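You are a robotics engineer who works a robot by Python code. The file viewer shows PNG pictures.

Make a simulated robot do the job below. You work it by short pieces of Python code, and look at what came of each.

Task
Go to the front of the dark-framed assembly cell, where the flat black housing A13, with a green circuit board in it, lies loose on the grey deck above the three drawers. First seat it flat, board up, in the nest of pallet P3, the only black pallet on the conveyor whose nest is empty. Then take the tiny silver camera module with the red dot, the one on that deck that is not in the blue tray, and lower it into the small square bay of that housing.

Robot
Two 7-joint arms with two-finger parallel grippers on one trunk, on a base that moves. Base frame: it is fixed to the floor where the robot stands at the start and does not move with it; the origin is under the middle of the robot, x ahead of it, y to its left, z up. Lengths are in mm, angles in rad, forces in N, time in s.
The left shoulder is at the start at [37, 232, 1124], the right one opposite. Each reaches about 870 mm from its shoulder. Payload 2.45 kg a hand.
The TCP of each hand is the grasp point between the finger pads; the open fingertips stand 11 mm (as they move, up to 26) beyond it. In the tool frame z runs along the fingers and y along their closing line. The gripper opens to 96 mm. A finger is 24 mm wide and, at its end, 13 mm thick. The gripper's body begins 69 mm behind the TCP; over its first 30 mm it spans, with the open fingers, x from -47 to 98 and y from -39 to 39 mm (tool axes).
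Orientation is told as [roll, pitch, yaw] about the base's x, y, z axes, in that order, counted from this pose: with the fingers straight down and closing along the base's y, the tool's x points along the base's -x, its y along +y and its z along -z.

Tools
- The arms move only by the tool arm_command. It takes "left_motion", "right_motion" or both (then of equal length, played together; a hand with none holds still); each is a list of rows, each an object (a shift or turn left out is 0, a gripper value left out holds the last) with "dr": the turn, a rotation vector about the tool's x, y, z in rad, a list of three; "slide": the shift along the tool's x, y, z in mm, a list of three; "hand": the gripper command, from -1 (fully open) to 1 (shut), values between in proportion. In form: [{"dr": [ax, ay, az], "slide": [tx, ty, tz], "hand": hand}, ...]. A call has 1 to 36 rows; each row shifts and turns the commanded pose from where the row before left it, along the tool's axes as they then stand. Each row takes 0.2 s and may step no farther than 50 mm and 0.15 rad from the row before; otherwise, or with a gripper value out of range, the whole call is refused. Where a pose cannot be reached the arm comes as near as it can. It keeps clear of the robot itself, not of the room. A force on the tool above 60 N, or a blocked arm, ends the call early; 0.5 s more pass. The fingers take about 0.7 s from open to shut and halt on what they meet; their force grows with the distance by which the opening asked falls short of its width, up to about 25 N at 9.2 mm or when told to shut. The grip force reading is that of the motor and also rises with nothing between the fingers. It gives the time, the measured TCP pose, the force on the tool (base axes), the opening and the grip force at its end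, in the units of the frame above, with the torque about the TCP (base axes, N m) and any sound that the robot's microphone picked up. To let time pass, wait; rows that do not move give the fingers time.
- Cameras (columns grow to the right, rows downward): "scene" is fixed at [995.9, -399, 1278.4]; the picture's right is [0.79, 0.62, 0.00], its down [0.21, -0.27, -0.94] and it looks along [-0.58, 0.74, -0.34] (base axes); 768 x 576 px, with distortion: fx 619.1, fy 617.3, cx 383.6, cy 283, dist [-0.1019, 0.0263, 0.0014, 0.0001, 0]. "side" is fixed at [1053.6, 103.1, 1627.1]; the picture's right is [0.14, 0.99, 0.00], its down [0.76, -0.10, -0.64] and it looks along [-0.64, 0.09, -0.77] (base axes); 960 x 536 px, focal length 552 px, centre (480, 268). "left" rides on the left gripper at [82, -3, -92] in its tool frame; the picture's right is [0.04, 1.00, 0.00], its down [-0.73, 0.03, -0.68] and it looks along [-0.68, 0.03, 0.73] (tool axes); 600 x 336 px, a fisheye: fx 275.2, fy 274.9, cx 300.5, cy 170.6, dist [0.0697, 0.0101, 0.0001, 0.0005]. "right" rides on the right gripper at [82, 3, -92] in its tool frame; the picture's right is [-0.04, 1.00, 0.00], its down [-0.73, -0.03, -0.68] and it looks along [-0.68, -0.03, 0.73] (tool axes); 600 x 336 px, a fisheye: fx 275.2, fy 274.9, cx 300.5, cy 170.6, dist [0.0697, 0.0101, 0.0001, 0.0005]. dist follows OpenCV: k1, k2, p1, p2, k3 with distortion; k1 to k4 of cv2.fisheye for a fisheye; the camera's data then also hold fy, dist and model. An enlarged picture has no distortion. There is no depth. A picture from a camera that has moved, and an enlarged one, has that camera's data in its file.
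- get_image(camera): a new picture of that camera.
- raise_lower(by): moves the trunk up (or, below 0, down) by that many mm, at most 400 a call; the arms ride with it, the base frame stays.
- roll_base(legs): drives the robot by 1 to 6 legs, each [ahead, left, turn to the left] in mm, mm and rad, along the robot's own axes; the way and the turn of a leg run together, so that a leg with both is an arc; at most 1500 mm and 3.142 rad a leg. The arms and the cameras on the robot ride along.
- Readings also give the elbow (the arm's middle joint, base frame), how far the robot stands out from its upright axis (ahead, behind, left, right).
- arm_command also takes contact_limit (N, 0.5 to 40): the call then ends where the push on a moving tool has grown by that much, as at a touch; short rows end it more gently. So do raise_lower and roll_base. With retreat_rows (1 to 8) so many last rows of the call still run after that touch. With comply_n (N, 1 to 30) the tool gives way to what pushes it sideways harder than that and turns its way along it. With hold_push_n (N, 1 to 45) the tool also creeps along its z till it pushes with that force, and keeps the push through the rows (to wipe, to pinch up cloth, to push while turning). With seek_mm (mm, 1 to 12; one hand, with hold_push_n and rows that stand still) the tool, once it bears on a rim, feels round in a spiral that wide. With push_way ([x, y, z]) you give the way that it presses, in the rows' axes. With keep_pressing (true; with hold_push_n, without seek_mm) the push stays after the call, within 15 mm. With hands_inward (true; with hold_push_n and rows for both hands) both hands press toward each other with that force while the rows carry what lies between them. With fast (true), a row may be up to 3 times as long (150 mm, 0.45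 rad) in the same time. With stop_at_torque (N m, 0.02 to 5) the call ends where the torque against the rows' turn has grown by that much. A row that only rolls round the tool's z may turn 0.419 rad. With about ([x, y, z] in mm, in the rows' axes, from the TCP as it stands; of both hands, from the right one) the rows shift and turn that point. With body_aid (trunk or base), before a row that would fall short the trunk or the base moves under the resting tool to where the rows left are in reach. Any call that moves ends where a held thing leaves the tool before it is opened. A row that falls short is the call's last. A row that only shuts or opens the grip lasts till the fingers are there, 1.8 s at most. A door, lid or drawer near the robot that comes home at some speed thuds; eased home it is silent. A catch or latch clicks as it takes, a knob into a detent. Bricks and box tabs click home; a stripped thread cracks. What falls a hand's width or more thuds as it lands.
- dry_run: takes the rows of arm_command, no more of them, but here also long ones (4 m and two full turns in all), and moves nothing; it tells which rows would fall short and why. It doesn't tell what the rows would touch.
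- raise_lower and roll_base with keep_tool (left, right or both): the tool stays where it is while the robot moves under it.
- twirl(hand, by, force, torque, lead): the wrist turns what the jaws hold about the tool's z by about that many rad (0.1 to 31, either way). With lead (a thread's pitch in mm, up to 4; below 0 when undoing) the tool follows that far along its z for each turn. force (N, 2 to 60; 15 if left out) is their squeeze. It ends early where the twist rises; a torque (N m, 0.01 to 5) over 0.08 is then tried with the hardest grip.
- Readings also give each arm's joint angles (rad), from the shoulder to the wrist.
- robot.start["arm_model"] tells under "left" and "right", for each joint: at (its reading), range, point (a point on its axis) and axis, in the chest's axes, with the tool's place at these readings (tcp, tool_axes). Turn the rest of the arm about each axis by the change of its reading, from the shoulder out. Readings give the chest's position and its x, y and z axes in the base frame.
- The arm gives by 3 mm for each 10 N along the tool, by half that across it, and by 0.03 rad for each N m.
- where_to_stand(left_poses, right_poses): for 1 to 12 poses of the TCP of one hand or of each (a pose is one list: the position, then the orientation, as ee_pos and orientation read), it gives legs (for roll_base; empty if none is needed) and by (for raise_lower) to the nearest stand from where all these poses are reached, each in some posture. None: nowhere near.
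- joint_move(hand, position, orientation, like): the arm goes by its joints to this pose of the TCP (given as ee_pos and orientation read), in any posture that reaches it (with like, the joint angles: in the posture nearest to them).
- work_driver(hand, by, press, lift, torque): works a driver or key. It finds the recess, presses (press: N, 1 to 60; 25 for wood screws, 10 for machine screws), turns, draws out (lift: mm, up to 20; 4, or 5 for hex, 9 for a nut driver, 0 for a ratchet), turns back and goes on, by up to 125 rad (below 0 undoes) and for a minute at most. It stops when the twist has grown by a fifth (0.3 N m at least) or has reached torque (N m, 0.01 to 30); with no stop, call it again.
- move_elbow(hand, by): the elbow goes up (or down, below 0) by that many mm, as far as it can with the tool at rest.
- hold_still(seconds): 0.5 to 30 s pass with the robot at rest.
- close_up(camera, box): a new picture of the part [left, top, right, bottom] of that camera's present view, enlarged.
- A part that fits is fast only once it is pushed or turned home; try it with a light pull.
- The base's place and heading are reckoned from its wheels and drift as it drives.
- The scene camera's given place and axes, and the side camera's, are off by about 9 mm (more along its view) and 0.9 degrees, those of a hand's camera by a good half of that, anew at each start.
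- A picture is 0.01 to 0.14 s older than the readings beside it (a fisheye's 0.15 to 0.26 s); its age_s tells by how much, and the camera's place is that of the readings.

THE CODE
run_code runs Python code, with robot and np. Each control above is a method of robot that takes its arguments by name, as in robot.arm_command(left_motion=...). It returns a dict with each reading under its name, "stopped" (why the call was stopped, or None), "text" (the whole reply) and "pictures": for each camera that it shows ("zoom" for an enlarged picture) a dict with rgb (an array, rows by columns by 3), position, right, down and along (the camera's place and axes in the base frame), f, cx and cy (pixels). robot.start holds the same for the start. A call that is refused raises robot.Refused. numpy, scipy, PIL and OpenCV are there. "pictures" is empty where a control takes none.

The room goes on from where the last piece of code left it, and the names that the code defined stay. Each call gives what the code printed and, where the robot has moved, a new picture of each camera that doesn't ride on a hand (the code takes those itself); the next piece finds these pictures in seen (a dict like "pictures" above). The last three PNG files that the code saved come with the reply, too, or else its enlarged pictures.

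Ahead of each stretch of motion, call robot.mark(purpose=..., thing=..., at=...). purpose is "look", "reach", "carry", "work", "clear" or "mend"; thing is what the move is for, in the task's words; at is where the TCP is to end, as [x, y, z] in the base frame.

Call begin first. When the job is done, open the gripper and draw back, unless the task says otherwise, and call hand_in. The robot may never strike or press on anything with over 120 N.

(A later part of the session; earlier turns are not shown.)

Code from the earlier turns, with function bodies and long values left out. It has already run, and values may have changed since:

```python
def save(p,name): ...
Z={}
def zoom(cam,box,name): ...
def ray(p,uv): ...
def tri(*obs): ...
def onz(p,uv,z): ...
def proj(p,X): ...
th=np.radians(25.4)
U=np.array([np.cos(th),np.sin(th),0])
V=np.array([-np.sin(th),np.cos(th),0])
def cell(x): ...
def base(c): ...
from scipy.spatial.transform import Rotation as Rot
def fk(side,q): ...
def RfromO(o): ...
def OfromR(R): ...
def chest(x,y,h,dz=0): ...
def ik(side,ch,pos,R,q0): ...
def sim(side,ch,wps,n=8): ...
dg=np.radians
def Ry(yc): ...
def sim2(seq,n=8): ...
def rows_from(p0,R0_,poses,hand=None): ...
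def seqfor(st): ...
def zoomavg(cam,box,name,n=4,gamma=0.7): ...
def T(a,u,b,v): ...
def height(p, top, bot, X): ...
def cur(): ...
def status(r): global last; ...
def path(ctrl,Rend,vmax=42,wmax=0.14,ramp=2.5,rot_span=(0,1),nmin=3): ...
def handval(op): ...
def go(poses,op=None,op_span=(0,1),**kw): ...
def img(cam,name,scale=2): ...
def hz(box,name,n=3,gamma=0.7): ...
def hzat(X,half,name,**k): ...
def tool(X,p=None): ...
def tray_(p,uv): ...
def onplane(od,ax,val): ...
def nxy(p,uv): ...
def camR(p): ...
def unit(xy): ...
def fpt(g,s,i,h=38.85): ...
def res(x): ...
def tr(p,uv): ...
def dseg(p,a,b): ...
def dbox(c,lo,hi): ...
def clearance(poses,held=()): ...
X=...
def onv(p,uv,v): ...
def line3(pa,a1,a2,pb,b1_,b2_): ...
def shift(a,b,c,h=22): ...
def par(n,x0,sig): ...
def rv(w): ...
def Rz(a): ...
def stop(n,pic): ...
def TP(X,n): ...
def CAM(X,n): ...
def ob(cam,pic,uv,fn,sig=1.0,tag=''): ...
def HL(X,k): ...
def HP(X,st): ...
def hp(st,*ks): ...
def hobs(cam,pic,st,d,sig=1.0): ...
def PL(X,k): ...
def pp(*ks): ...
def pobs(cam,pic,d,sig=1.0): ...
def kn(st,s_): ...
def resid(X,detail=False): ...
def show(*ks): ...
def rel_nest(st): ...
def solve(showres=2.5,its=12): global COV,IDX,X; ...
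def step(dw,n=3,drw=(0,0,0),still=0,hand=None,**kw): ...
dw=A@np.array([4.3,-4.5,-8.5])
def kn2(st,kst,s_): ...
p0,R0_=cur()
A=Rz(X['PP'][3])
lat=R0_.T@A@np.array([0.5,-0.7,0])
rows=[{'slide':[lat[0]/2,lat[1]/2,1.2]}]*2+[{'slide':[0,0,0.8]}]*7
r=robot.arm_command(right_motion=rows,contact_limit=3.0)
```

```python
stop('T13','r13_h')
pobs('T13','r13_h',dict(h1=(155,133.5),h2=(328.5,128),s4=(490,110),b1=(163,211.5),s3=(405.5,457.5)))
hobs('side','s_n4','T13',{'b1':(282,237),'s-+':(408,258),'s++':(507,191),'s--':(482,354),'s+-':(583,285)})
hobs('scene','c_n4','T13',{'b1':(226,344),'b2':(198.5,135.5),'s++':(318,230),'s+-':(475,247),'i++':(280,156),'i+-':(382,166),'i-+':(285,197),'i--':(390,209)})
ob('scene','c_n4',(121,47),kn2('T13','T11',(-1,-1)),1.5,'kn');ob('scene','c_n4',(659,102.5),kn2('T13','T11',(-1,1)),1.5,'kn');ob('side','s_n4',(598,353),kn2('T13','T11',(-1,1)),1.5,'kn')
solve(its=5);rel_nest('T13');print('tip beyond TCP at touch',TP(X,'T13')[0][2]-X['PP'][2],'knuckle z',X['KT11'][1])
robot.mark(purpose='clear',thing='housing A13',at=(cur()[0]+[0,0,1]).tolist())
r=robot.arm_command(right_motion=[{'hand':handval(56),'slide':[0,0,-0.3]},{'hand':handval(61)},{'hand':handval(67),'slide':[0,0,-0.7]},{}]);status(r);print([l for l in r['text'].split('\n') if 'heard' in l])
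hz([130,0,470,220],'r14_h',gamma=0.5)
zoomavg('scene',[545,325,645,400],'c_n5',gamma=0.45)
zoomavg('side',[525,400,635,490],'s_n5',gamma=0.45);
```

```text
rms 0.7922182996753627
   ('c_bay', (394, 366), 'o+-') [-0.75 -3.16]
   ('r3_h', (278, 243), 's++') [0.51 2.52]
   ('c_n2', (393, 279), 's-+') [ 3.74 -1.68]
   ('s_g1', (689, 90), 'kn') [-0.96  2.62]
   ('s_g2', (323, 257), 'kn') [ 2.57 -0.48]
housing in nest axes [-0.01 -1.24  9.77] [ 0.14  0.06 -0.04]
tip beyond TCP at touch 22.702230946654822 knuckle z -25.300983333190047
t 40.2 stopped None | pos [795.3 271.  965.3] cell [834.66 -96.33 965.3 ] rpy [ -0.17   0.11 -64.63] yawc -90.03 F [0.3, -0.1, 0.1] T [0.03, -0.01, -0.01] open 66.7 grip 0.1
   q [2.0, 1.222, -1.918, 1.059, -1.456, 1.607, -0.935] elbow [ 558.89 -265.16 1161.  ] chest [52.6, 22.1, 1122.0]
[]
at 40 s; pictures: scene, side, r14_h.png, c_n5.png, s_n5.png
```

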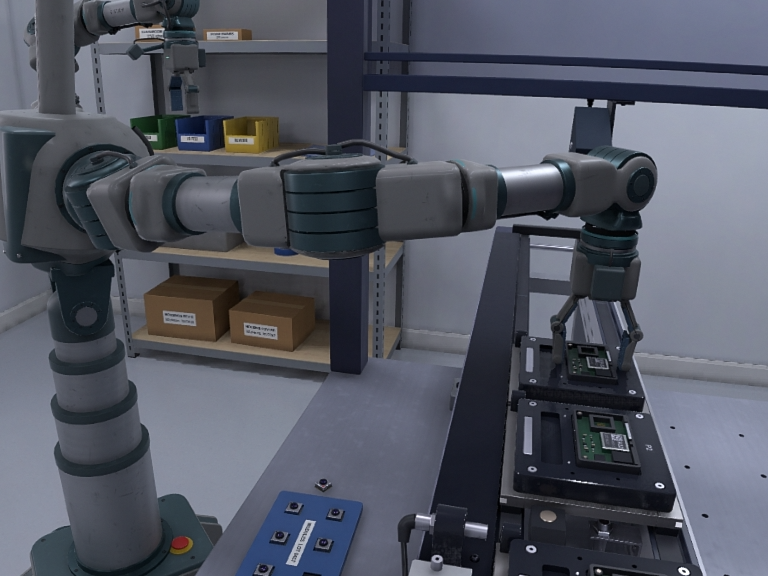

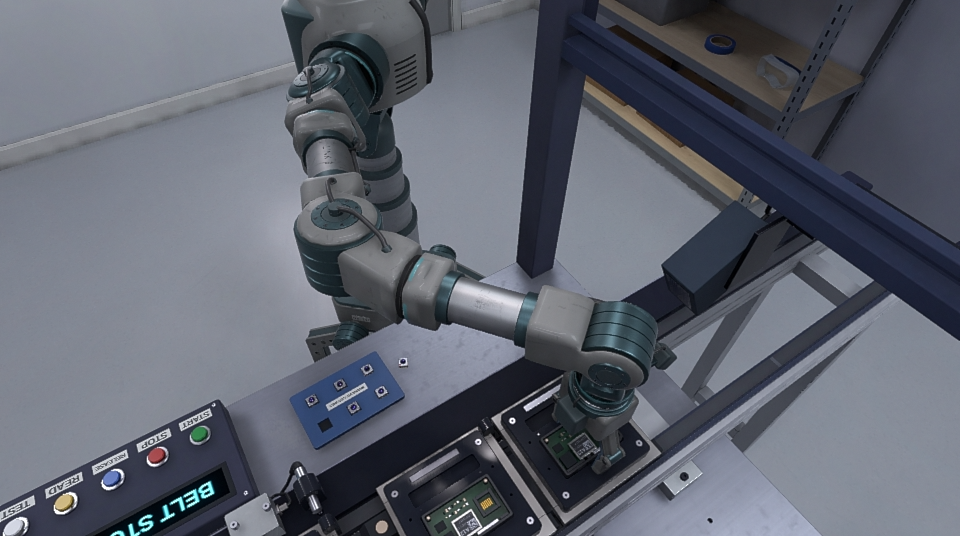

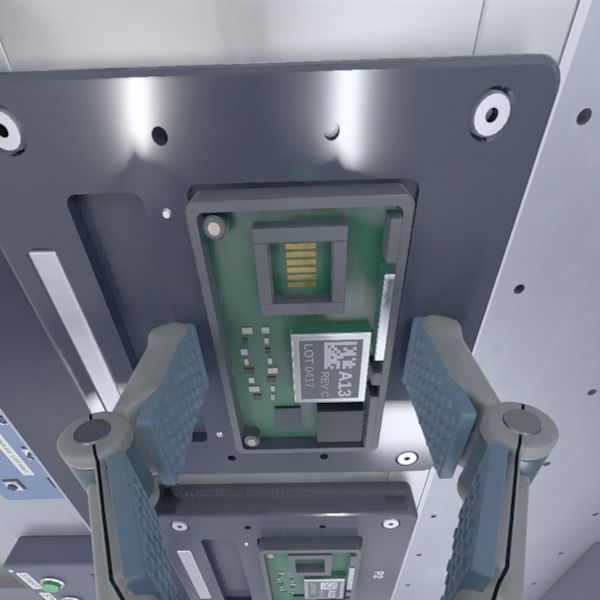

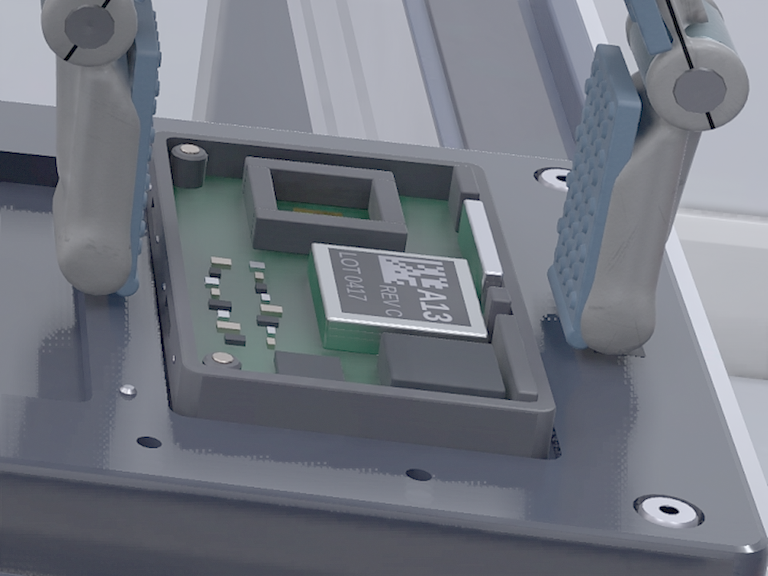

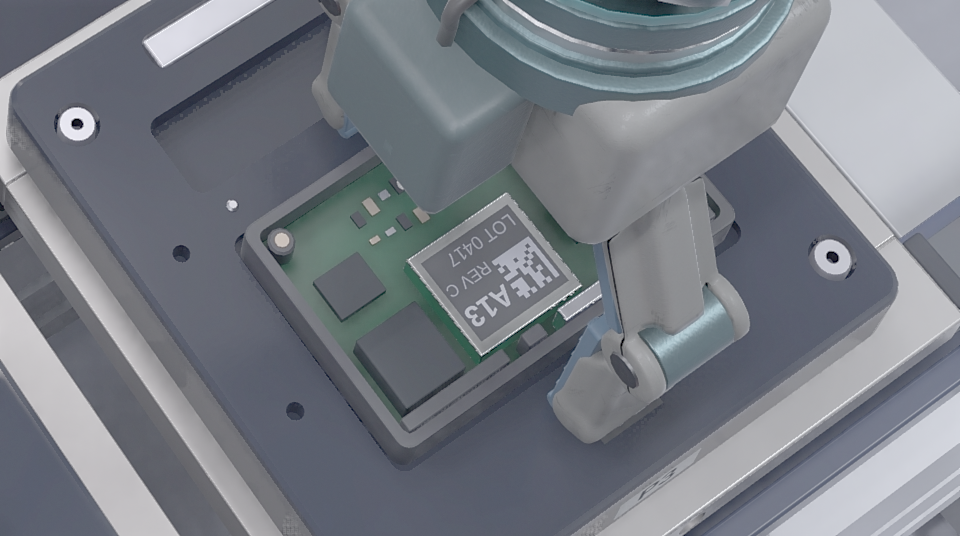

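```python
par('HN',np.r_[X['PP'][:3]+[0,0,7.7],X['PP'][3]+np.pi/2,0,0],[10,10,10,.1,.05,.05])
par('H12',np.r_[X['PP'][:3]+[0,0,7.7]-175*V,X['PP'][3]+np.pi/2,0,0],[20,20,10,.1,.05,.05])
_HP=HP
def HP(X,st):
    if st in ('HN','H12','HN2'): return X[st][:3],Rz(X[st][3])@rv([X[st][4],X[st][5],0])
    return _HP(X,st)
stop('T14','r14_h')
pobs('T14','r14_h',dict(h1=(160,136),h2=(331.5,131.5),s4=(492,114),b1=(167,213.5),s3=(406.5,458.5),h3=(232,457.5),h4=(324,456.5)))
hobs('T14','r14_h','HN',{'b1':(251.5,442),'b2':(214,229),'s-+':(295,403),'s--':(364,402),'s+-':(371,332),'s++':(291,334)})
hobs('side','s_n5','HN',{'b1':(282,240),'s-+':(407,260),'s++':(505,193),'s--':(481,355),'s+-':(581,286)})
hobs('scene','c_n5','HN',{'b1':(222,357),'b2':(189,149),'s++':(311,243),'s+-':(467,258),'i++':(270,168),'i+-':(372,178),'i-+':(277,209),'i--':(382,221)})
hobs('scene','c_p4','H12',{'b1':(324,376),'b2':(289,130),'s++':(405,239),'s+-':(552,256),'i++':(364,152),'i+-':(460,162),'i-+':(371,198),'i--':(470,211)})
hobs('side','s_p4','H12',{'b1':(277,465),'b2':(502,317),'s++':(445,429),'s-+':(366,481),'s+-':(490,502)})
for cam,pic,s_,uv in [('T14','r14_h',(1,-1),(93,430)),('T14','r14_h',(1,1),(520,421.5)),('scene','c_n5',(-1,-1),(89,27)),('scene','c_n5',(-1,1),(699,91)),('side','s_n5',(-1,1),(624,371))]: ob(cam,pic,uv,kn('T14',s_),1.5,'kn')
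# module in its own axes: origin in the middle of the can's top; red dot at (+,-), black dot at (-,-)
par('MA',[560,37,792,0],[30,30,30,.2]);par('Msz',[7.5,8,6.9,1.4],1);par('Mdot',[5.5,-5.5,-5.5,-5.5],1)
def ML(X,k):
    if k=='red': return np.r_[X['Mdot'][:2],0]
    if k=='blk': return np.r_[X['Mdot'][2:],0]
    sx,sy=[1 if c=='+' else -1 for c in k[1:3]];a,b,h,t=X['Msz']
    return np.array({'t':[sx*a,sy*a,0],'b':[sx*b,sy*b,-h],'p':[sx*b,sy*b,-h+t]}[k[0]])
def MP(X,st):
    if st[0]=='M': return X[st][:3],Rz(X[st][3])
    p,R=TP(X,st);return p+R@X['MG'][:3],R@rv(X['MG'][3:])@MG0
def mp(st,*ks):
    def fn(X):
        p,R=MP(X,st);return [p+R@ML(X,k) for k in ks]
    return fn
def mobs(cam,pic,st,d,sig=1.0):
    for k,uv in d.items() if isinstance(d,dict) else d: ob(cam,pic,uv,mp(st,*k.split()),sig,k)
mobs('side','s_mod','MA',{'t--':(411,200),'t-+':(552,191),'t++':(554,314),'t+-':(412,324),'red':(430.5,303.5),'blk':(428.5,215),'b+-':(412,357),'b++':(562,346)},1.5)
mobs('scene','c_mod','MA',{'t--':(246,255),'t-+':(376,171),'t++':(501,246),'t+-':(373,331),'red':(373,307),'blk':(279,252),'b+-':(374,401),'b--':(240,318),'b++':(509,309),'p+-':(374,386)},1.5)
mobs('T2','r2_tray','MA',{'red':(121,284.5),'blk':(96,308)});mobs('T3','r3_m','MA',{'red':(396,470),'blk':(360.5,512)})
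solve(its=6);rel_nest('HN');rel_nest('H12');show('MA','Msz','Mdot','Hz','Hsz','Hbay','eye','KT14','T14')
print(cell(X['MA'][:3]),np.degrees(X['MA'][3]))
```

```text
rms 0.7870160288373801
   ('c_bay', (394, 366), 'o+-') [-0.81 -3.22]
   ('c_n2', (393, 279), 's-+') [ 3.64 -1.55]
   ('s_g1', (310, 157), 'kn') [-0.72  2.67]
   ('s_g1', (689, 90), 'kn') [-1.97  3.65]
   ('s_g2', (323, 257), 'kn') [ 2.87 -0.1 ]
housing in nest axes [-0.72 -0.63  7.13] [-0.1  -0.27  0.59]
housing in nest axes [   0.27 -172.34    7.44] [-0.17 -0.71  0.17]
MA [561.122  40.671 792.719  -0.044] +- [0.467 0.544 4.132 0.004]
Msz [7.523 7.959 6.423 1.525] +- [0.043 0.053 0.108 0.172]
Mdot [ 5.272 -5.362 -5.658 -5.614] +- [0.121 0.115 0.123 0.119]
Hz [796.095] +- [4.139]
Hsz [91.331 55.797 10.154] +- [0.357 0.251 0.422]
Hbay [27.207 -0.072 12.103  8.432  0.053  5.615] +- [0.289 0.067 0.043 0.028 0.471 0.184]
eye [-9.828 -2.052  5.171 -0.001  0.008 -0.006] +- [0.253 0.25  4.114 0.002 0.002 0.001]
KT14 [ 46.319 -27.462] +- [0.163 4.121]
T14 [ 0.242 -0.497  0.818 -0.002  0.004  0.001] +- [0.387 0.376 0.369 0.002 0.002 0.002]
[ 524.33 -203.94  792.72] -2.49994023375296
at 40 s; pictures: none, as the robot has not moved
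```

```python
def cray(cam,pic,uv): p,R=CAM(X,cam);return p,R@unit(nxy(Z[pic],uv))
def ctri(*obs):
    A=np.zeros((3,3));b=np.zeros(3)
    for o_ in obs:
        o,d=cray(*o_);M=np.eye(3)-np.outer(d,d);A+=M;b+=M@o
    return np.linalg.solve(A,b)
tcn=ctri(('side','s_m',(297,126)),('scene','c_m',(35,272)));print('tray corner',cell(tcn),[cell(onplane(cray('side','s_m',uv),2,tcn[2])) for uv in ((305,137),(508,440))])
myaw=X['MA'][3];Rm=RfromO([0,0,myaw-np.pi/2])
tgt=np.r_[X['MA'][:2],832.]
p0,_=cur()
ps=path([p0+[0,0,48],base([700,-140,1015]),np.r_[tgt[:2],1000],tgt],Rm,vmax=34,rot_span=(0.2,0.85))
for p,R in ps: print(cell(p),clearance([(p,R)]))
print(len(ps),robot.dry_run(right_motion=rows_from(*cur(),ps))['text'])
```

```text
tray corner [ 482.29 -234.06  795.26] [array([ 485.8 , -233.82,  795.26]), array([ 577.28, -230.85,  795.26])]
[834.32 -96.44 971.89] {'reader': 46, 'guard': 18, 'pallets': -6, 'post': 336}
[828.25 -98.41 990.44] {'reader': 36, 'guard': 36, 'pallets': 12, 'post': 332}
[ 803.01 -106.59 1008.96] {'reader': 35, 'guard': 55, 'pallets': 31, 'post': 314}
[ 772.09 -116.62 1014.03] {'reader': 43, 'guard': 60, 'pallets': 36, 'post': 289}
[ 740.73 -126.92 1014.17] {'reader': 63, 'guard': 60, 'pallets': 36, 'post': 267}
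[ 709.48 -137.5  1013.47] {'reader': 87, 'guard': 59, 'pallets': 35, 'post': 249}
[ 678.33 -148.31 1012.12] {'reader': 113, 'guard': 58, 'pallets': 41, 'post': 234}
[ 647.27 -159.31 1010.22] {'reader': 140, 'guard': 56, 'pallets': 60, 'post': 222}
[ 616.3  -170.47 1007.85] {'reader': 168, 'guard': 59, 'pallets': 85, 'post': 213}
[ 586.14 -181.44 1000.92] {'reader': 197, 'guard': 70, 'pallets': 110, 'post': 209}
[ 560.97 -190.61  982.06] {'reader': 224, 'guard': 79, 'pallets': 121, 'post': 208}
[ 543.84 -196.84  954.7 ] {'reader': 245, 'guard': 82, 'pallets': 128, 'post': 210}
[ 533.46 -200.62  923.66] {'reader': 263, 'guard': 78, 'pallets': 135, 'post': 212}
[ 527.65 -202.74  891.26] {'reader': 280, 'guard': 79, 'pallets': 141, 'post': 214}
[ 524.91 -203.73  858.39] {'reader': 297, 'guard': 82, 'pallets': 143, 'post': 214}
[ 524.36 -203.93  838.6 ] {'reader': 308, 'guard': 83, 'pallets': 144, 'post': 214}
[ 524.33 -203.94  832.  ] {'reader': 310, 'guard': 82, 'pallets': 144, 'post': 214}
17 every row is in reach
at 40 s; pictures: scene, side
```

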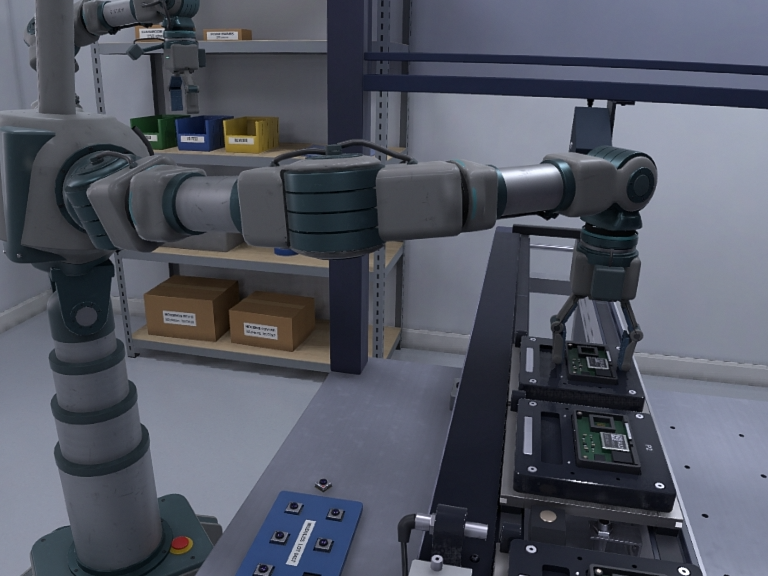

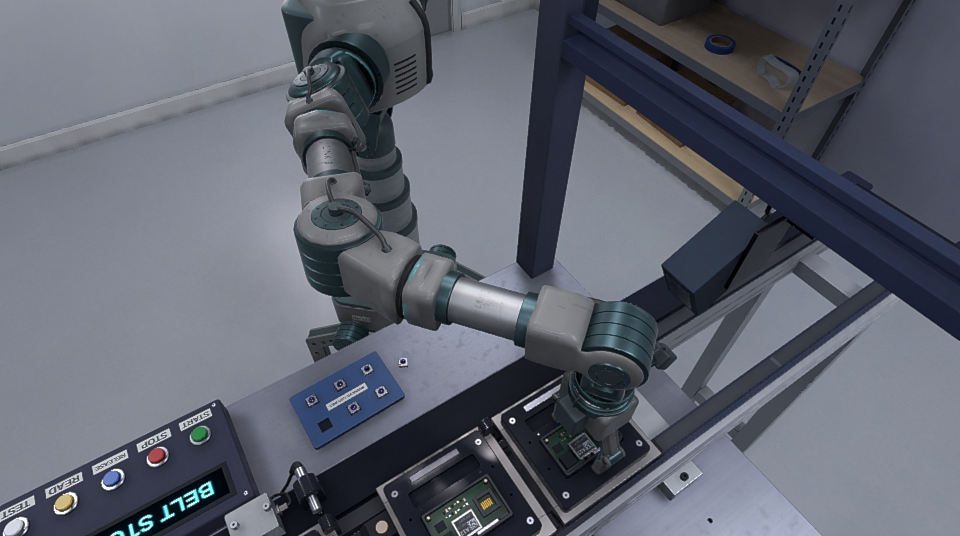

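```python
ps=path([p0+[0,0,16],p0+[0,0,40],base([780,-115,1012]),np.r_[tgt[:2],1005],tgt],Rm,vmax=30,ramp=3.5,rot_span=(0.2,0.85))
print(len(ps),clearance(ps[3:]),[cell(p) for p,R in ps[:5]])
robot.mark(purpose='reach',thing='camera module with the red dot',at=tgt.tolist())
r=go(ps+[ps[-1]],op=25,op_span=(0.3,0.7))
hz([225,40,375,190],'r15_m',gamma=0.6)
zoomavg('scene',[285,420,365,500],'c_m1',gamma=0.55)
zoomavg('side',[375,320,435,380],'s_m1',gamma=0.55);
```

```text
20 {'reader': 35, 'guard': 54, 'pallets': 31, 'post': 210} [array([834.66, -96.33, 969.44]), array([834.66, -96.33, 981.86]), array([ 830.69,  -97.68, 1001.19]), array([ 804.59, -106.6 , 1008.95]), array([ 777.21, -116.04, 1010.13])]
t 44.5 stopped None | pos [560.5  41.  832.6] cell [ 523.91 -203.38  832.6 ] rpy [ -0.06  -0.06 -92.13] yawc -117.53 F [0.0, -0.1, 0.0] T [0.01, 0.02, 0.0] open 25.3 grip 0.0
   q [1.717, 2.11, -1.904, 2.382, -1.798, 1.403, 0.021] elbow [ 358.42 -470.52 1099.6 ] chest [51.9, 20.8, 1121.1]
at 45 s; pictures: scene, side, r15_m.png, c_m1.png, s_m1.png
```

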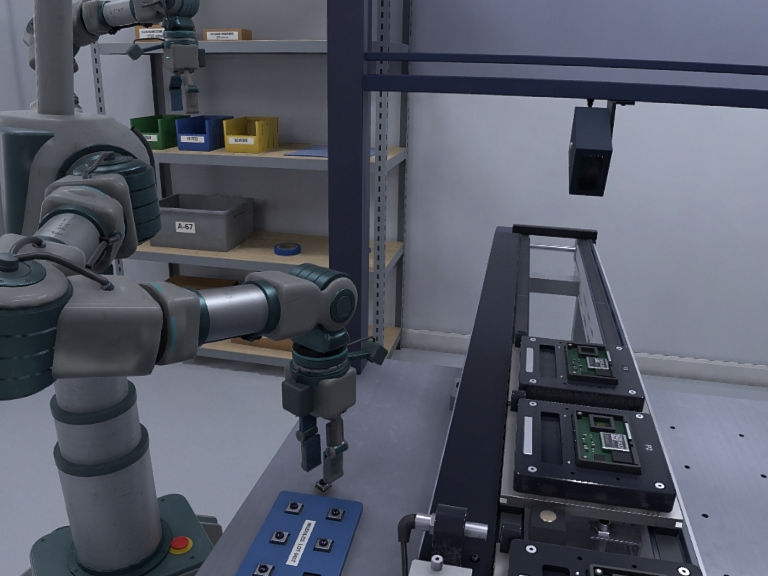

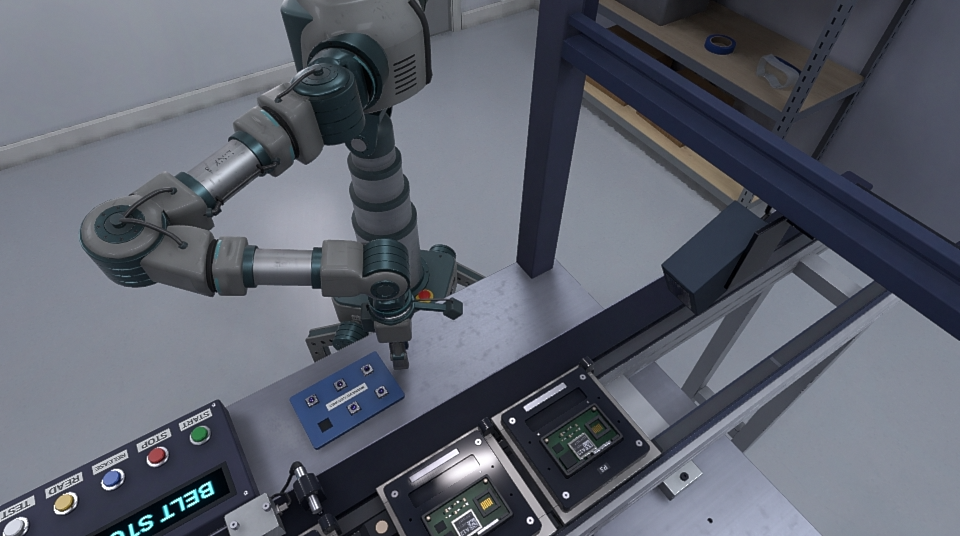

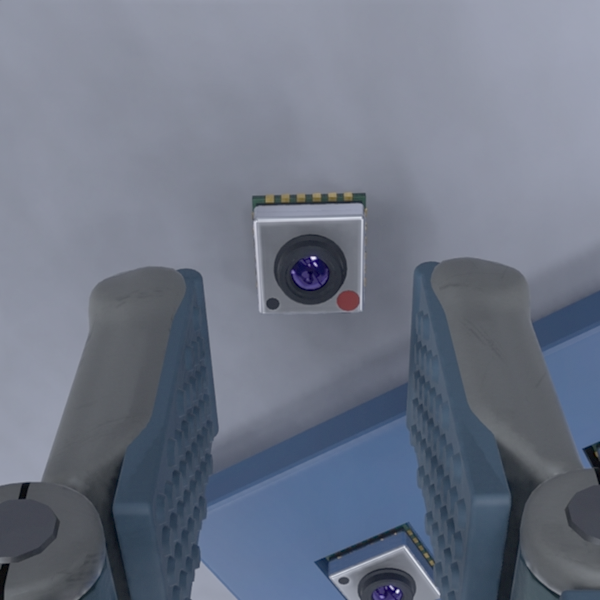

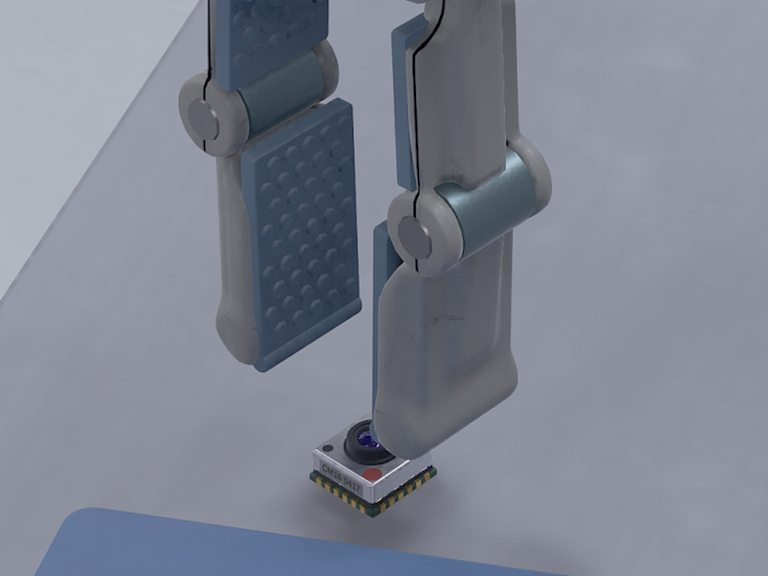

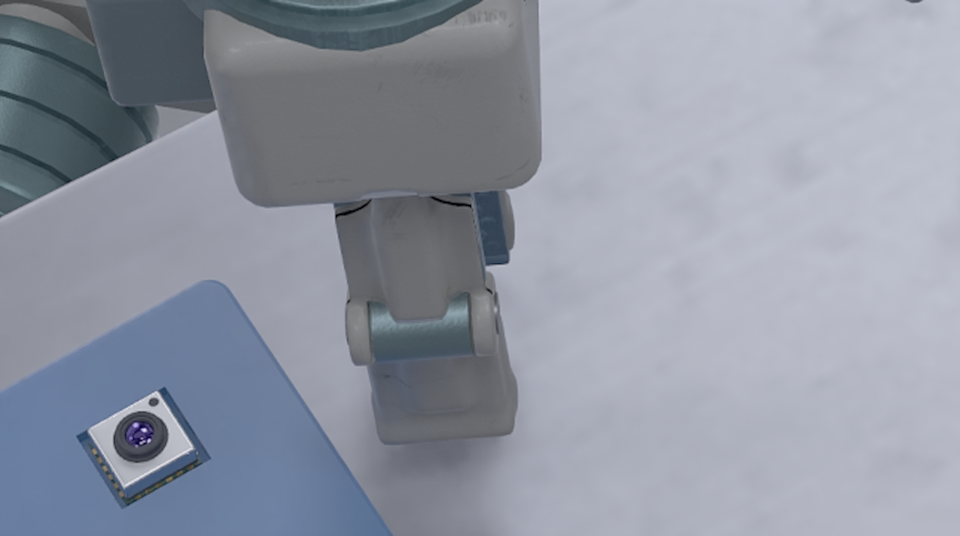

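```python
hz([200,60,400,210],'r15_k',gamma=0.6)
zoomavg('scene',[562,338,620,386],'c_hn',gamma=0.5)
zoomavg('side',[538,402,626,478],'s_hn',gamma=0.5);
```

```text
at 45 s; pictures: r15_k.png, c_hn.png, s_hn.png
```

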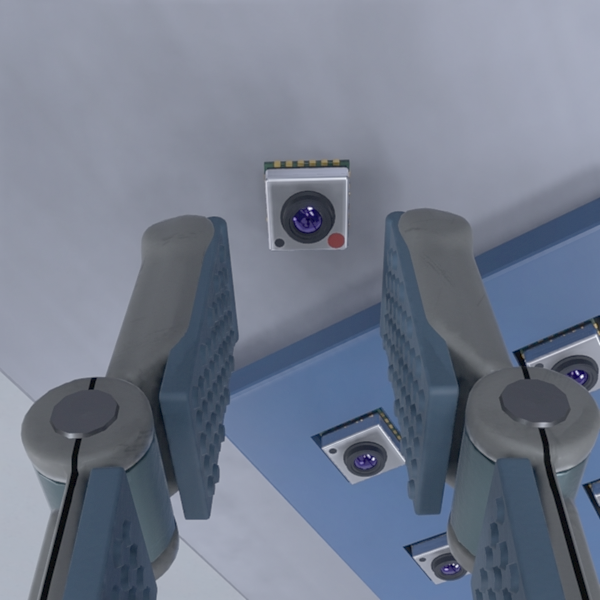

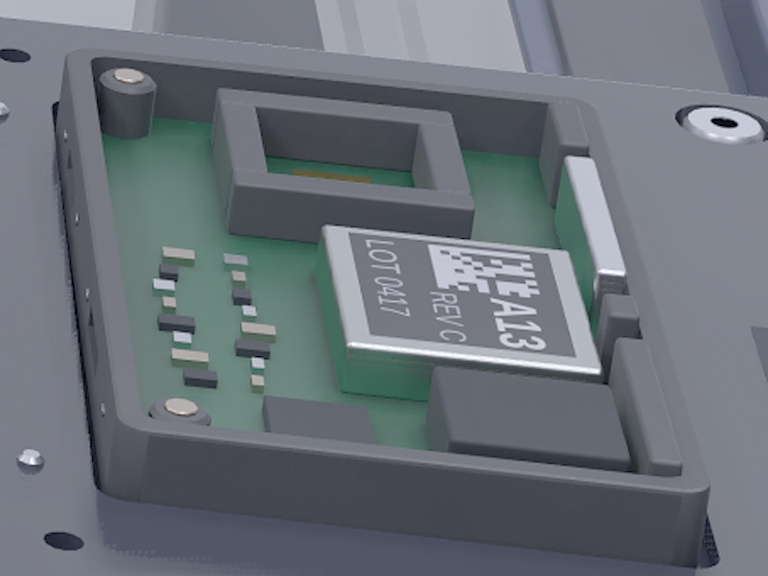

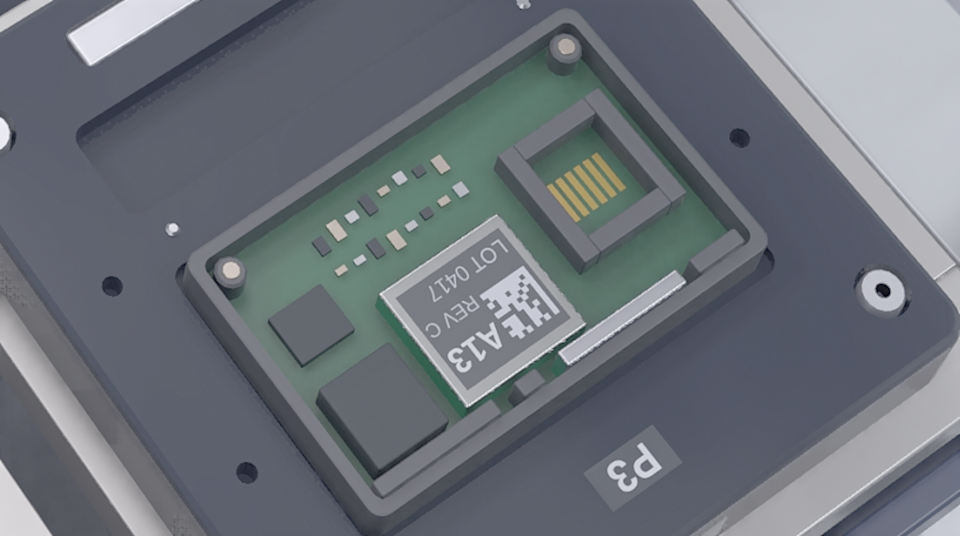

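```python
stop('T15','r15_m')
mobs('T15','r15_m','MA',{'red':(348,300.5),'blk':(273,303.5),'t-+':(253.5,220),'t++':(364,216),'t+-':(362.5,311.5),'t--':(259.5,314),'b-+':(252,195),'b++':(366,192)})
for cam,pic,s_,uv in [('T15','r15_k',(1,-1),(84.5,411)),('T15','r15_k',(1,1),(534.5,401)),('scene','c_m1',(-1,-1),(202,121)),('scene','c_m1',(-1,1),(413,238))]: ob(cam,pic,uv,kn('T15',s_),1.2,'kn')
hobs('side','s_hn','HN',{'b1':(231,271),'b2':(566,47),'o-+':(496,156),'o++':(598,89),'o+-':(686,193),'o--':(586,264),'i-+':(526,161),'i++':(596,114),'i+-':(658,187),'i--':(588,236)},1.2)
hobs('scene','c_hn','HN',{'b1':(181,405.5),'b2':(128,75),'o++':(217,88),'o+-':(451,113),'o--':(474,211),'o-+':(233,183),'i++':(255,106),'i+-':(419,123),'i--':(434,191),'i-+':(267,172)},1.5)
solve(3,its=5);rel_nest('HN');show('KT15','Msz','Hbay','MA','Hz','eye')
def rel_mod(st):
    p,R=TP(X,st);m,M=MP(X,'MA');print('module top in tool',R.T@(m-p),'turn',np.degrees(Rot.from_matrix(R.T@M@RfromO([0,0,-np.pi/2])).as_rotvec()))
rel_mod('T15')
```

```text
rms 0.7783872870505775
   ('c_bay', (394, 366), 'o+-') [-0.8  -3.09]
   ('c_n2', (393, 279), 's-+') [ 3.6  -1.62]
   ('s_g1', (689, 90), 'kn') [-1.88  3.58]
housing in nest axes [-0.7  -0.61  7.11] [-0.11 -0.04  0.58]
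KT15 [ 25.705 -22.693] +- [0.107 4.032]
Msz [7.469 7.938 6.389 1.503] +- [0.035 0.045 0.099 0.17 ]
Hbay [27.196 -0.083 12.12   8.434  0.014  5.617] +- [0.288 0.067 0.036 0.025 0.47  0.184]
MA [560.796  41.26  792.476  -0.043] +- [0.394 0.449 4.043 0.004]
Hz [796.081] +- [4.053]
eye [-9.863 -1.855  5.267 -0.002  0.006 -0.006] +- [0.243 0.214 4.028 0.002 0.002 0.001]
module top in tool [ 2.18 -0.   41.27] turn [-0.22  0.24  0.34]
at 45 s; pictures: none, as the robot has not moved
```

```python
p0,R0_=cur();dw=R0_@np.array([2.2,0,20.6])
robot.mark(purpose='reach',thing='camera module with the red dot',at=(p0+dw).tolist())
r=step(dw,n=5,drw=R0_@np.array([0,0,dg(0.34)]),still=1)
hz([200,60,400,210],'r16_k',gamma=0.6);hz([255,85,355,185],'r16_m',gamma=0.6)
zoomavg('scene',[290,435,358,500],'c_m2',gamma=0.55);
```

```text
t 45.8 stopped None | pos [561.7  41.8 811.4] cell [ 525.33 -203.17  811.4 ] rpy [  0.06   0.   -92.65] yawc -118.05 F [-0.1, 1.3, -0.2] T [-0.03, 0.01, -0.03] open 25.3 grip 0.1
   q [1.7, 2.082, -1.969, 2.356, -1.85, 1.333, 0.045] elbow [ 364.91 -465.96 1103.3 ] chest [51.9, 20.9, 1121.1]
at 46 s; pictures: scene, side, r16_k.png, r16_m.png, c_m2.png
```

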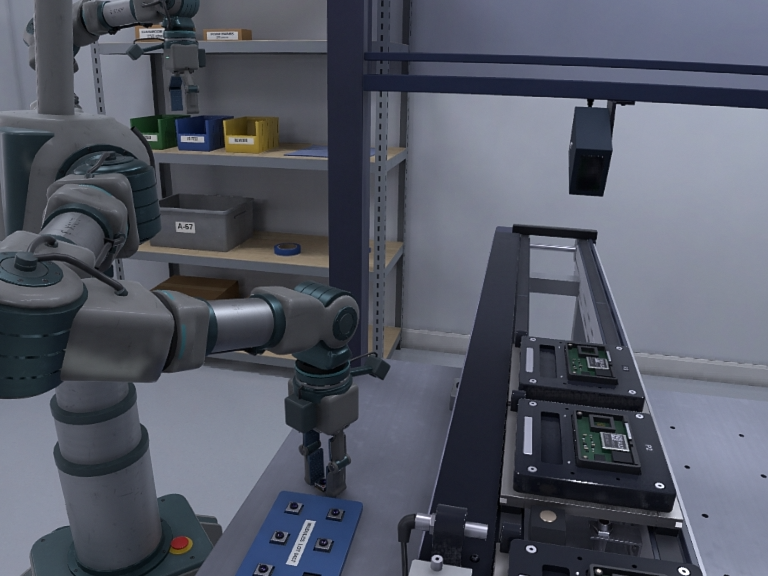

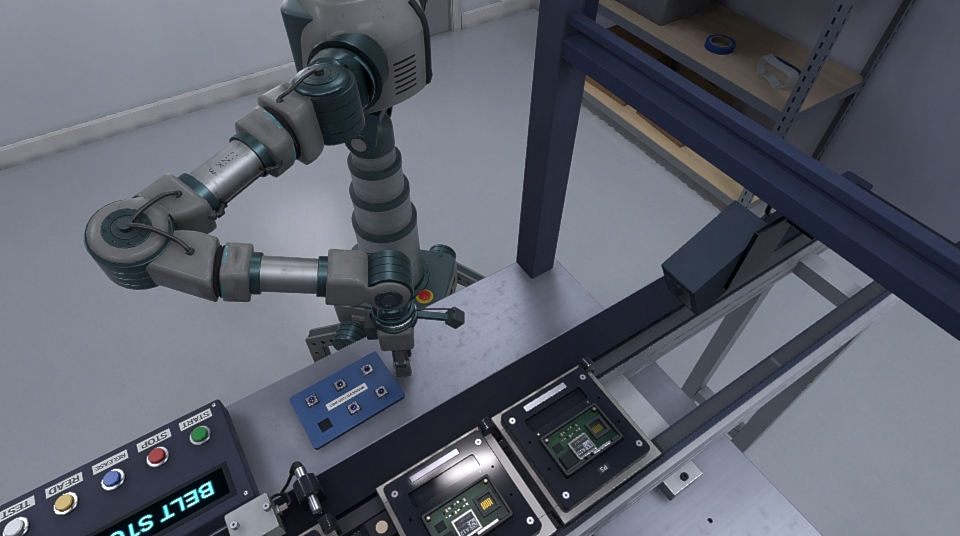

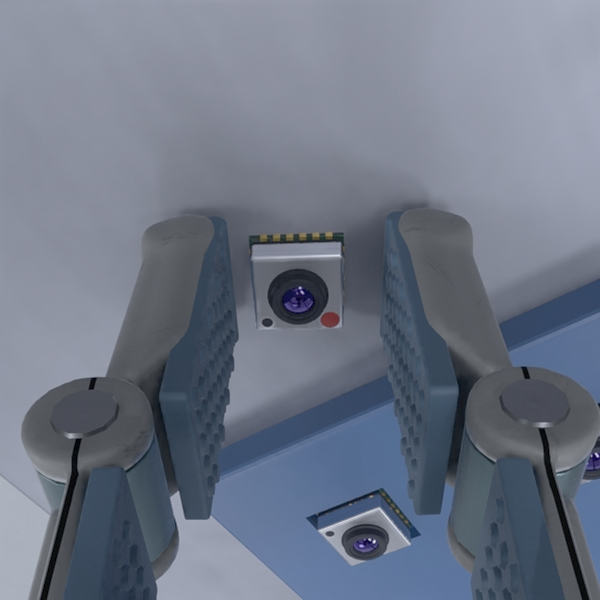

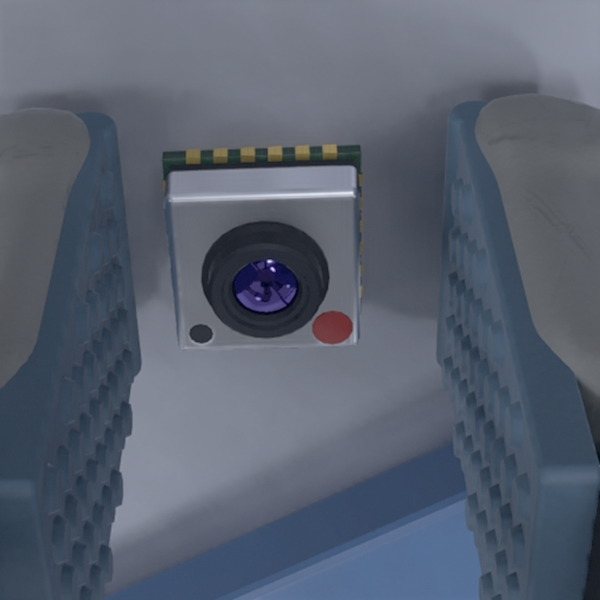

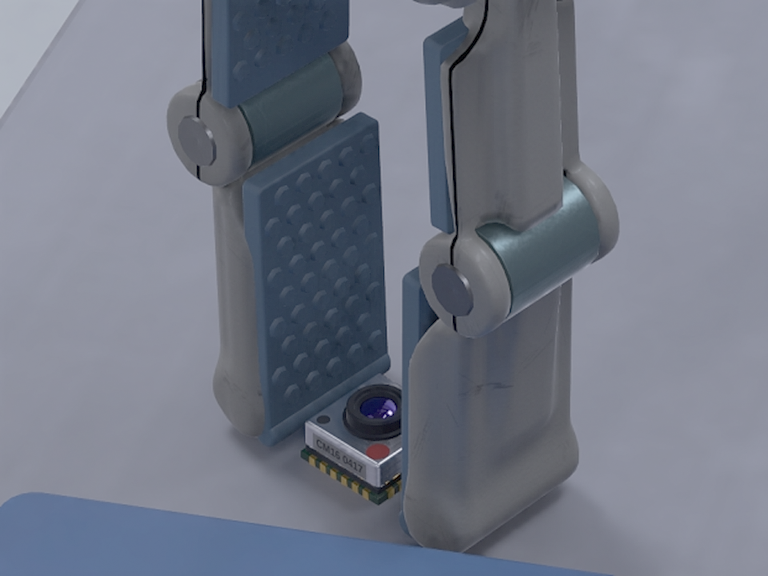

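```python
stop('T16','r16_m')
mobs('T16','r16_m','MA',{'red':(332.5,327.5),'blk':(201,333.5),'t-+':(165,199),'t++':(359,193),'t+-':(358,345),'t--':(178,350),'b-+':(162.5,151.5),'b++':(360.5,145)},1.2)
for cam,pic,s_,uv in [('scene','c_m2',(-1,-1),(196,141)),('scene','c_m2',(-1,1),(451,290))]: ob(cam,pic,uv,kn2('T16','T15',s_),1.2,'kn')
solve(3,its=4);rel_mod('T16');show('KT15','Msz')
p,R=TP(X,'T16')
for uv in [(268,446),(389,366)]:
    o,d=cray('scene','c_m2',uv);print(onplane((R.T@(o-p),R.T@d),1,-13.4))
```

```text
rms 0.783794742511417
   ('c_bay', (394, 366), 'o+-') [-0.77 -3.09]
   ('c_n2', (393, 279), 's-+') [ 3.61 -1.62]
   ('s_g1', (689, 90), 'kn') [-1.8   3.63]
module top in tool [-0.81 -1.83 20.01] turn [-0.02  0.13 -0.13]
KT15 [ 25.749 -22.554] +- [0.092 4.031]
Msz [7.453 7.923 6.339 1.456] +- [0.028 0.038 0.087 0.167]
[-11.88 -13.4   24.34]
[ 12.48 -13.4   24.2 ]
at 46 s; pictures: none, as the robot has not moved
```

```python
p0,R0_=cur()
robot.mark(purpose='reach',thing='camera module with the red dot',at=(p0+R0_@[-0.5,-1.8,-0.3]).tolist())
r=robot.arm_command(right_motion=[{'slide':[-0.5,-1.8,-0.3]},{'hand':handval(20)},{'hand':handval(16)},{'hand':handval(11)},{}]);status(r)
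hz([255,85,355,185],'r17_m',gamma=0.6);zoomavg('scene',[290,435,358,500],'c_m3',gamma=0.55)
if 14.3<r['right_opening']<16.6 and r['right_grip_force']>6:
    robot.mark(purpose='carry',thing='camera module with the red dot',at=(cur()[0]+[0,0,8]).tolist())
    r=step([0,0,8],n=3,still=2)
    hz([255,85,355,185],'r18_m',gamma=0.6);zoomavg('scene',[290,435,358,500],'c_m4',gamma=0.55)
```

```text
t 47.7 stopped None | pos [560.   42.7 812. ] cell [ 524.18 -201.63  812.  ] rpy [ -0.23  -0.23 -92.59] yawc -117.99 F [-0.2, -0.4, 1.5] T [0.0, 0.0, 0.02] open 16.0 grip 11.2
   q [1.696, 2.08, -1.969, 2.36, -1.848, 1.333, 0.051] elbow [ 364.91 -465.96 1103.3 ] chest [51.8, 20.9, 1121.1]
t 48.7 stopped None | pos [560.7  42.2 819.1] cell [ 524.6  -202.38  819.1 ] rpy [ -0.11  -0.06 -92.82] yawc -118.22 F [-0.4, 0.2, 0.3] T [-0.02, -0.03, 0.03] open 16.0 grip 11.3
   q [1.723, 2.093, -1.957, 2.367, -1.833, 1.368, 0.04] elbow [ 363.46 -467.6  1100.  ] chest [51.8, 20.8, 1121.6]
at 49 s; pictures: scene, side, c_m3.png, r18_m.png, c_m4.png
```

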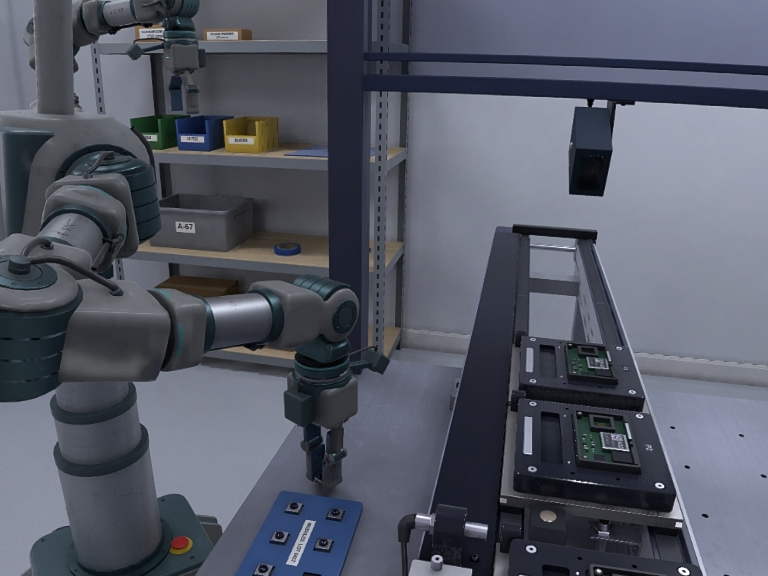

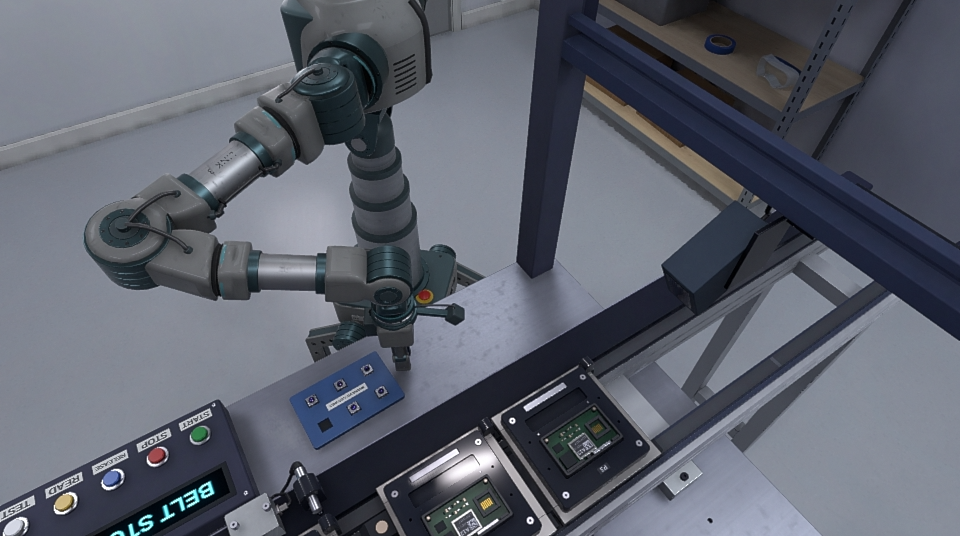

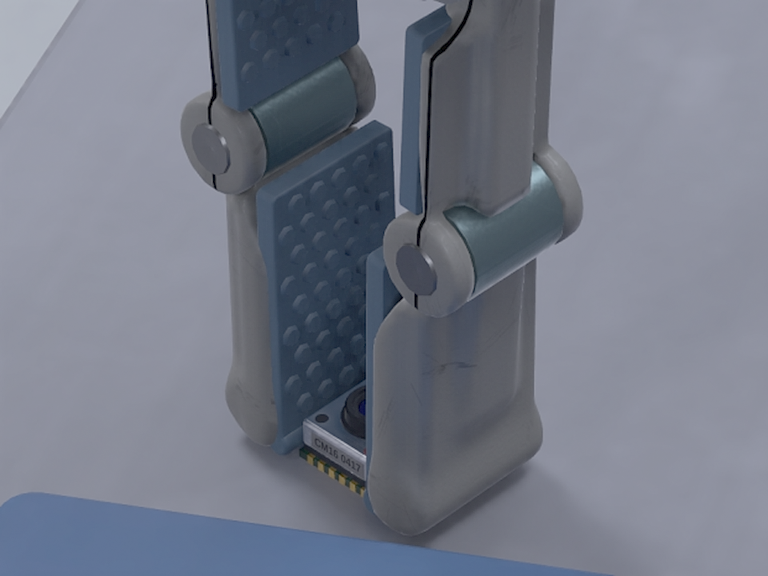

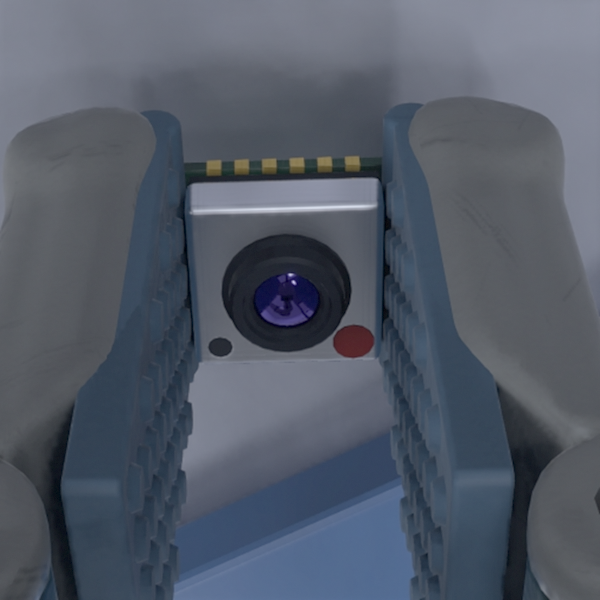

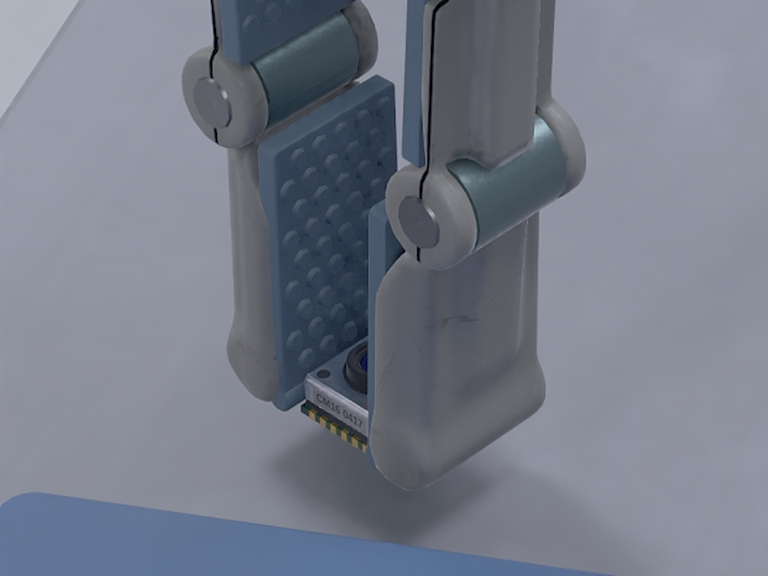

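```python
csm=[(353,341),(221,347),(270,166),(324,164)]
print('slip',np.array([shift('r17_m','r18_m',c,18) for c in csm]).ravel())
RD=[cell(ctri(('side','s_top',a),('scene','c_top',b))) for a,b in [((476,431),(421,265)),((527,475),(484,268)),((530,509),(467,345)),((594,326),(422,196))]];print(np.array(RD))
def bay(st='HN'):
    p,R=HP(X,st);y=X['Hbay'];return p+R@np.array([y[0],y[1],y[4]]),R
B,RB=bay();print('bay',B,cell(B),np.degrees(X['HN'][3]))
# half length of the wrist drum, from its cap seen in both cameras at stop 11
cap=ctri(('side','s_n2',(584,44)),)if False else None
o,d=cray('side','s_n2',(584,44));p,R=TP(X,'T11');w=p+R@[0,0,-206];c=onplane((o,d),2,w[2]);print('cap offset',cell(c)-cell(w))
Rb=RfromO([0,0,X['HN'][3]+np.pi/2])
tgt=B+np.array([0,0,26.2+11])+1.0*U
p0,_=cur()
ps=path([np.r_[p0[:2],1000],base([730,-110,1010]),tgt],Rb,vmax=20,ramp=4,rot_span=(0.15,0.75))
print(len(ps),robot.dry_run(right_motion=rows_from(*cur(),ps))['text'])
for p,R in ps: print(cell(p),np.degrees(OfromR(R)[2]-th).round(),clearance([(p,R)]))
```

```text
slip [ 0.05  0.01  0.12  0.27  0.   -0.02  0.01 -0.08]
[[ 795.47   -4.84 1194.12]
 [ 839.52   -5.61 1194.84]
 [ 838.42   27.31 1130.56]
 [ 796.09   80.88 1240.45]]
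bay [783.01 295.46 950.15] [834.05 -68.97 950.15] 115.47519026199983
cap offset [ 22.69 -27.56   0.  ]
28 every row is in reach
[ 524.61 -202.38  821.55] -118.0 {'reader': 312, 'guard': 81, 'pallets': 143, 'post': 213}
[ 524.68 -202.35  828.89] -118.0 {'reader': 310, 'guard': 81, 'pallets': 143, 'post': 213}
[ 525.01 -202.2   841.13] -118.0 {'reader': 305, 'guard': 82, 'pallets': 142, 'post': 213}
[ 525.95 -201.78  858.24] -118.0 {'reader': 296, 'guard': 81, 'pallets': 142, 'post': 213}
[ 527.83 -200.93  877.71] -119.0 {'reader': 284, 'guard': 79, 'pallets': 141, 'post': 213}
[ 530.74 -199.62  897.04] -120.0 {'reader': 272, 'guard': 77, 'pallets': 139, 'post': 215}
[ 534.91 -197.75  916.08] -123.0 {'reader': 259, 'guard': 77, 'pallets': 136, 'post': 218}
[ 540.65 -195.17  934.62] -127.0 {'reader': 245, 'guard': 79, 'pallets': 134, 'post': 224}
[ 548.3  -191.72  952.3 ] -132.0 {'reader': 231, 'guard': 84, 'pallets': 132, 'post': 232}
[ 558.24 -187.25  968.55] -137.0 {'reader': 216, 'guard': 81, 'pallets': 130, 'post': 234}
[ 570.7  -181.65  982.54] -141.0 {'reader': 199, 'guard': 77, 'pallets': 127, 'post': 228}
[ 585.52 -174.98  993.41] -146.0 {'reader': 183, 'guard': 72, 'pallets': 118, 'post': 223}
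[ 602.09 -167.53 1000.65] -151.0 {'reader': 168, 'guard': 67, 'pallets': 106, 'post': 221}
[ 619.61 -159.65 1004.36] -156.0 {'reader': 155, 'guard': 61, 'pallets': 93, 'post': 221}
[ 637.45 -151.64 1005.43] -161.0 {'reader': 145, 'guard': 55, 'pallets': 79, 'post': 223}
[ 655.34 -143.69 1005.85] -165.0 {'reader': 137, 'guard': 52, 'pallets': 65, 'post': 229}
[ 673.28 -135.82 1005.85] -170.0 {'reader': 131, 'guard': 52, 'pallets': 52, 'post': 237}
[ 691.24 -128.03 1005.44] -175.0 {'reader': 114, 'guard': 51, 'pallets': 41, 'post': 247}
[ 709.23 -120.32 1004.61] -178.0 {'reader': 98, 'guard': 51, 'pallets': 31, 'post': 254}
[ 727.23 -112.7  1003.36] -179.0 {'reader': 82, 'guard': 49, 'pallets': 25, 'post': 262}
[ 745.24 -105.17 1001.7 ] -180.0 {'reader': 68, 'guard': 48, 'pallets': 24, 'post': 271}
[763.24 -97.73 999.64] -180.0 {'reader': 56, 'guard': 46, 'pallets': 22, 'post': 281}
[781.23 -90.39 997.16] -180.0 {'reader': 46, 'guard': 43, 'pallets': 19, 'post': 291}
[799.2  -83.15 994.28] -180.0 {'reader': 38, 'guard': 40, 'pallets': 16, 'post': 303}
[814.9  -76.89 991.44] -180.0 {'reader': 31, 'guard': 37, 'pallets': 13, 'post': 314}
[826.1  -72.47 989.23] -180.0 {'reader': 27, 'guard': 35, 'pallets': 11, 'post': 321}
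[832.82 -69.84 987.82] -180.0 {'reader': 24, 'guard': 34, 'pallets': 10, 'post': 326}
[835.05 -68.97 987.35] -180.0 {'reader': 23, 'guard': 33, 'pallets': 9, 'post': 328}
at 49 s; pictures: scene, side
```

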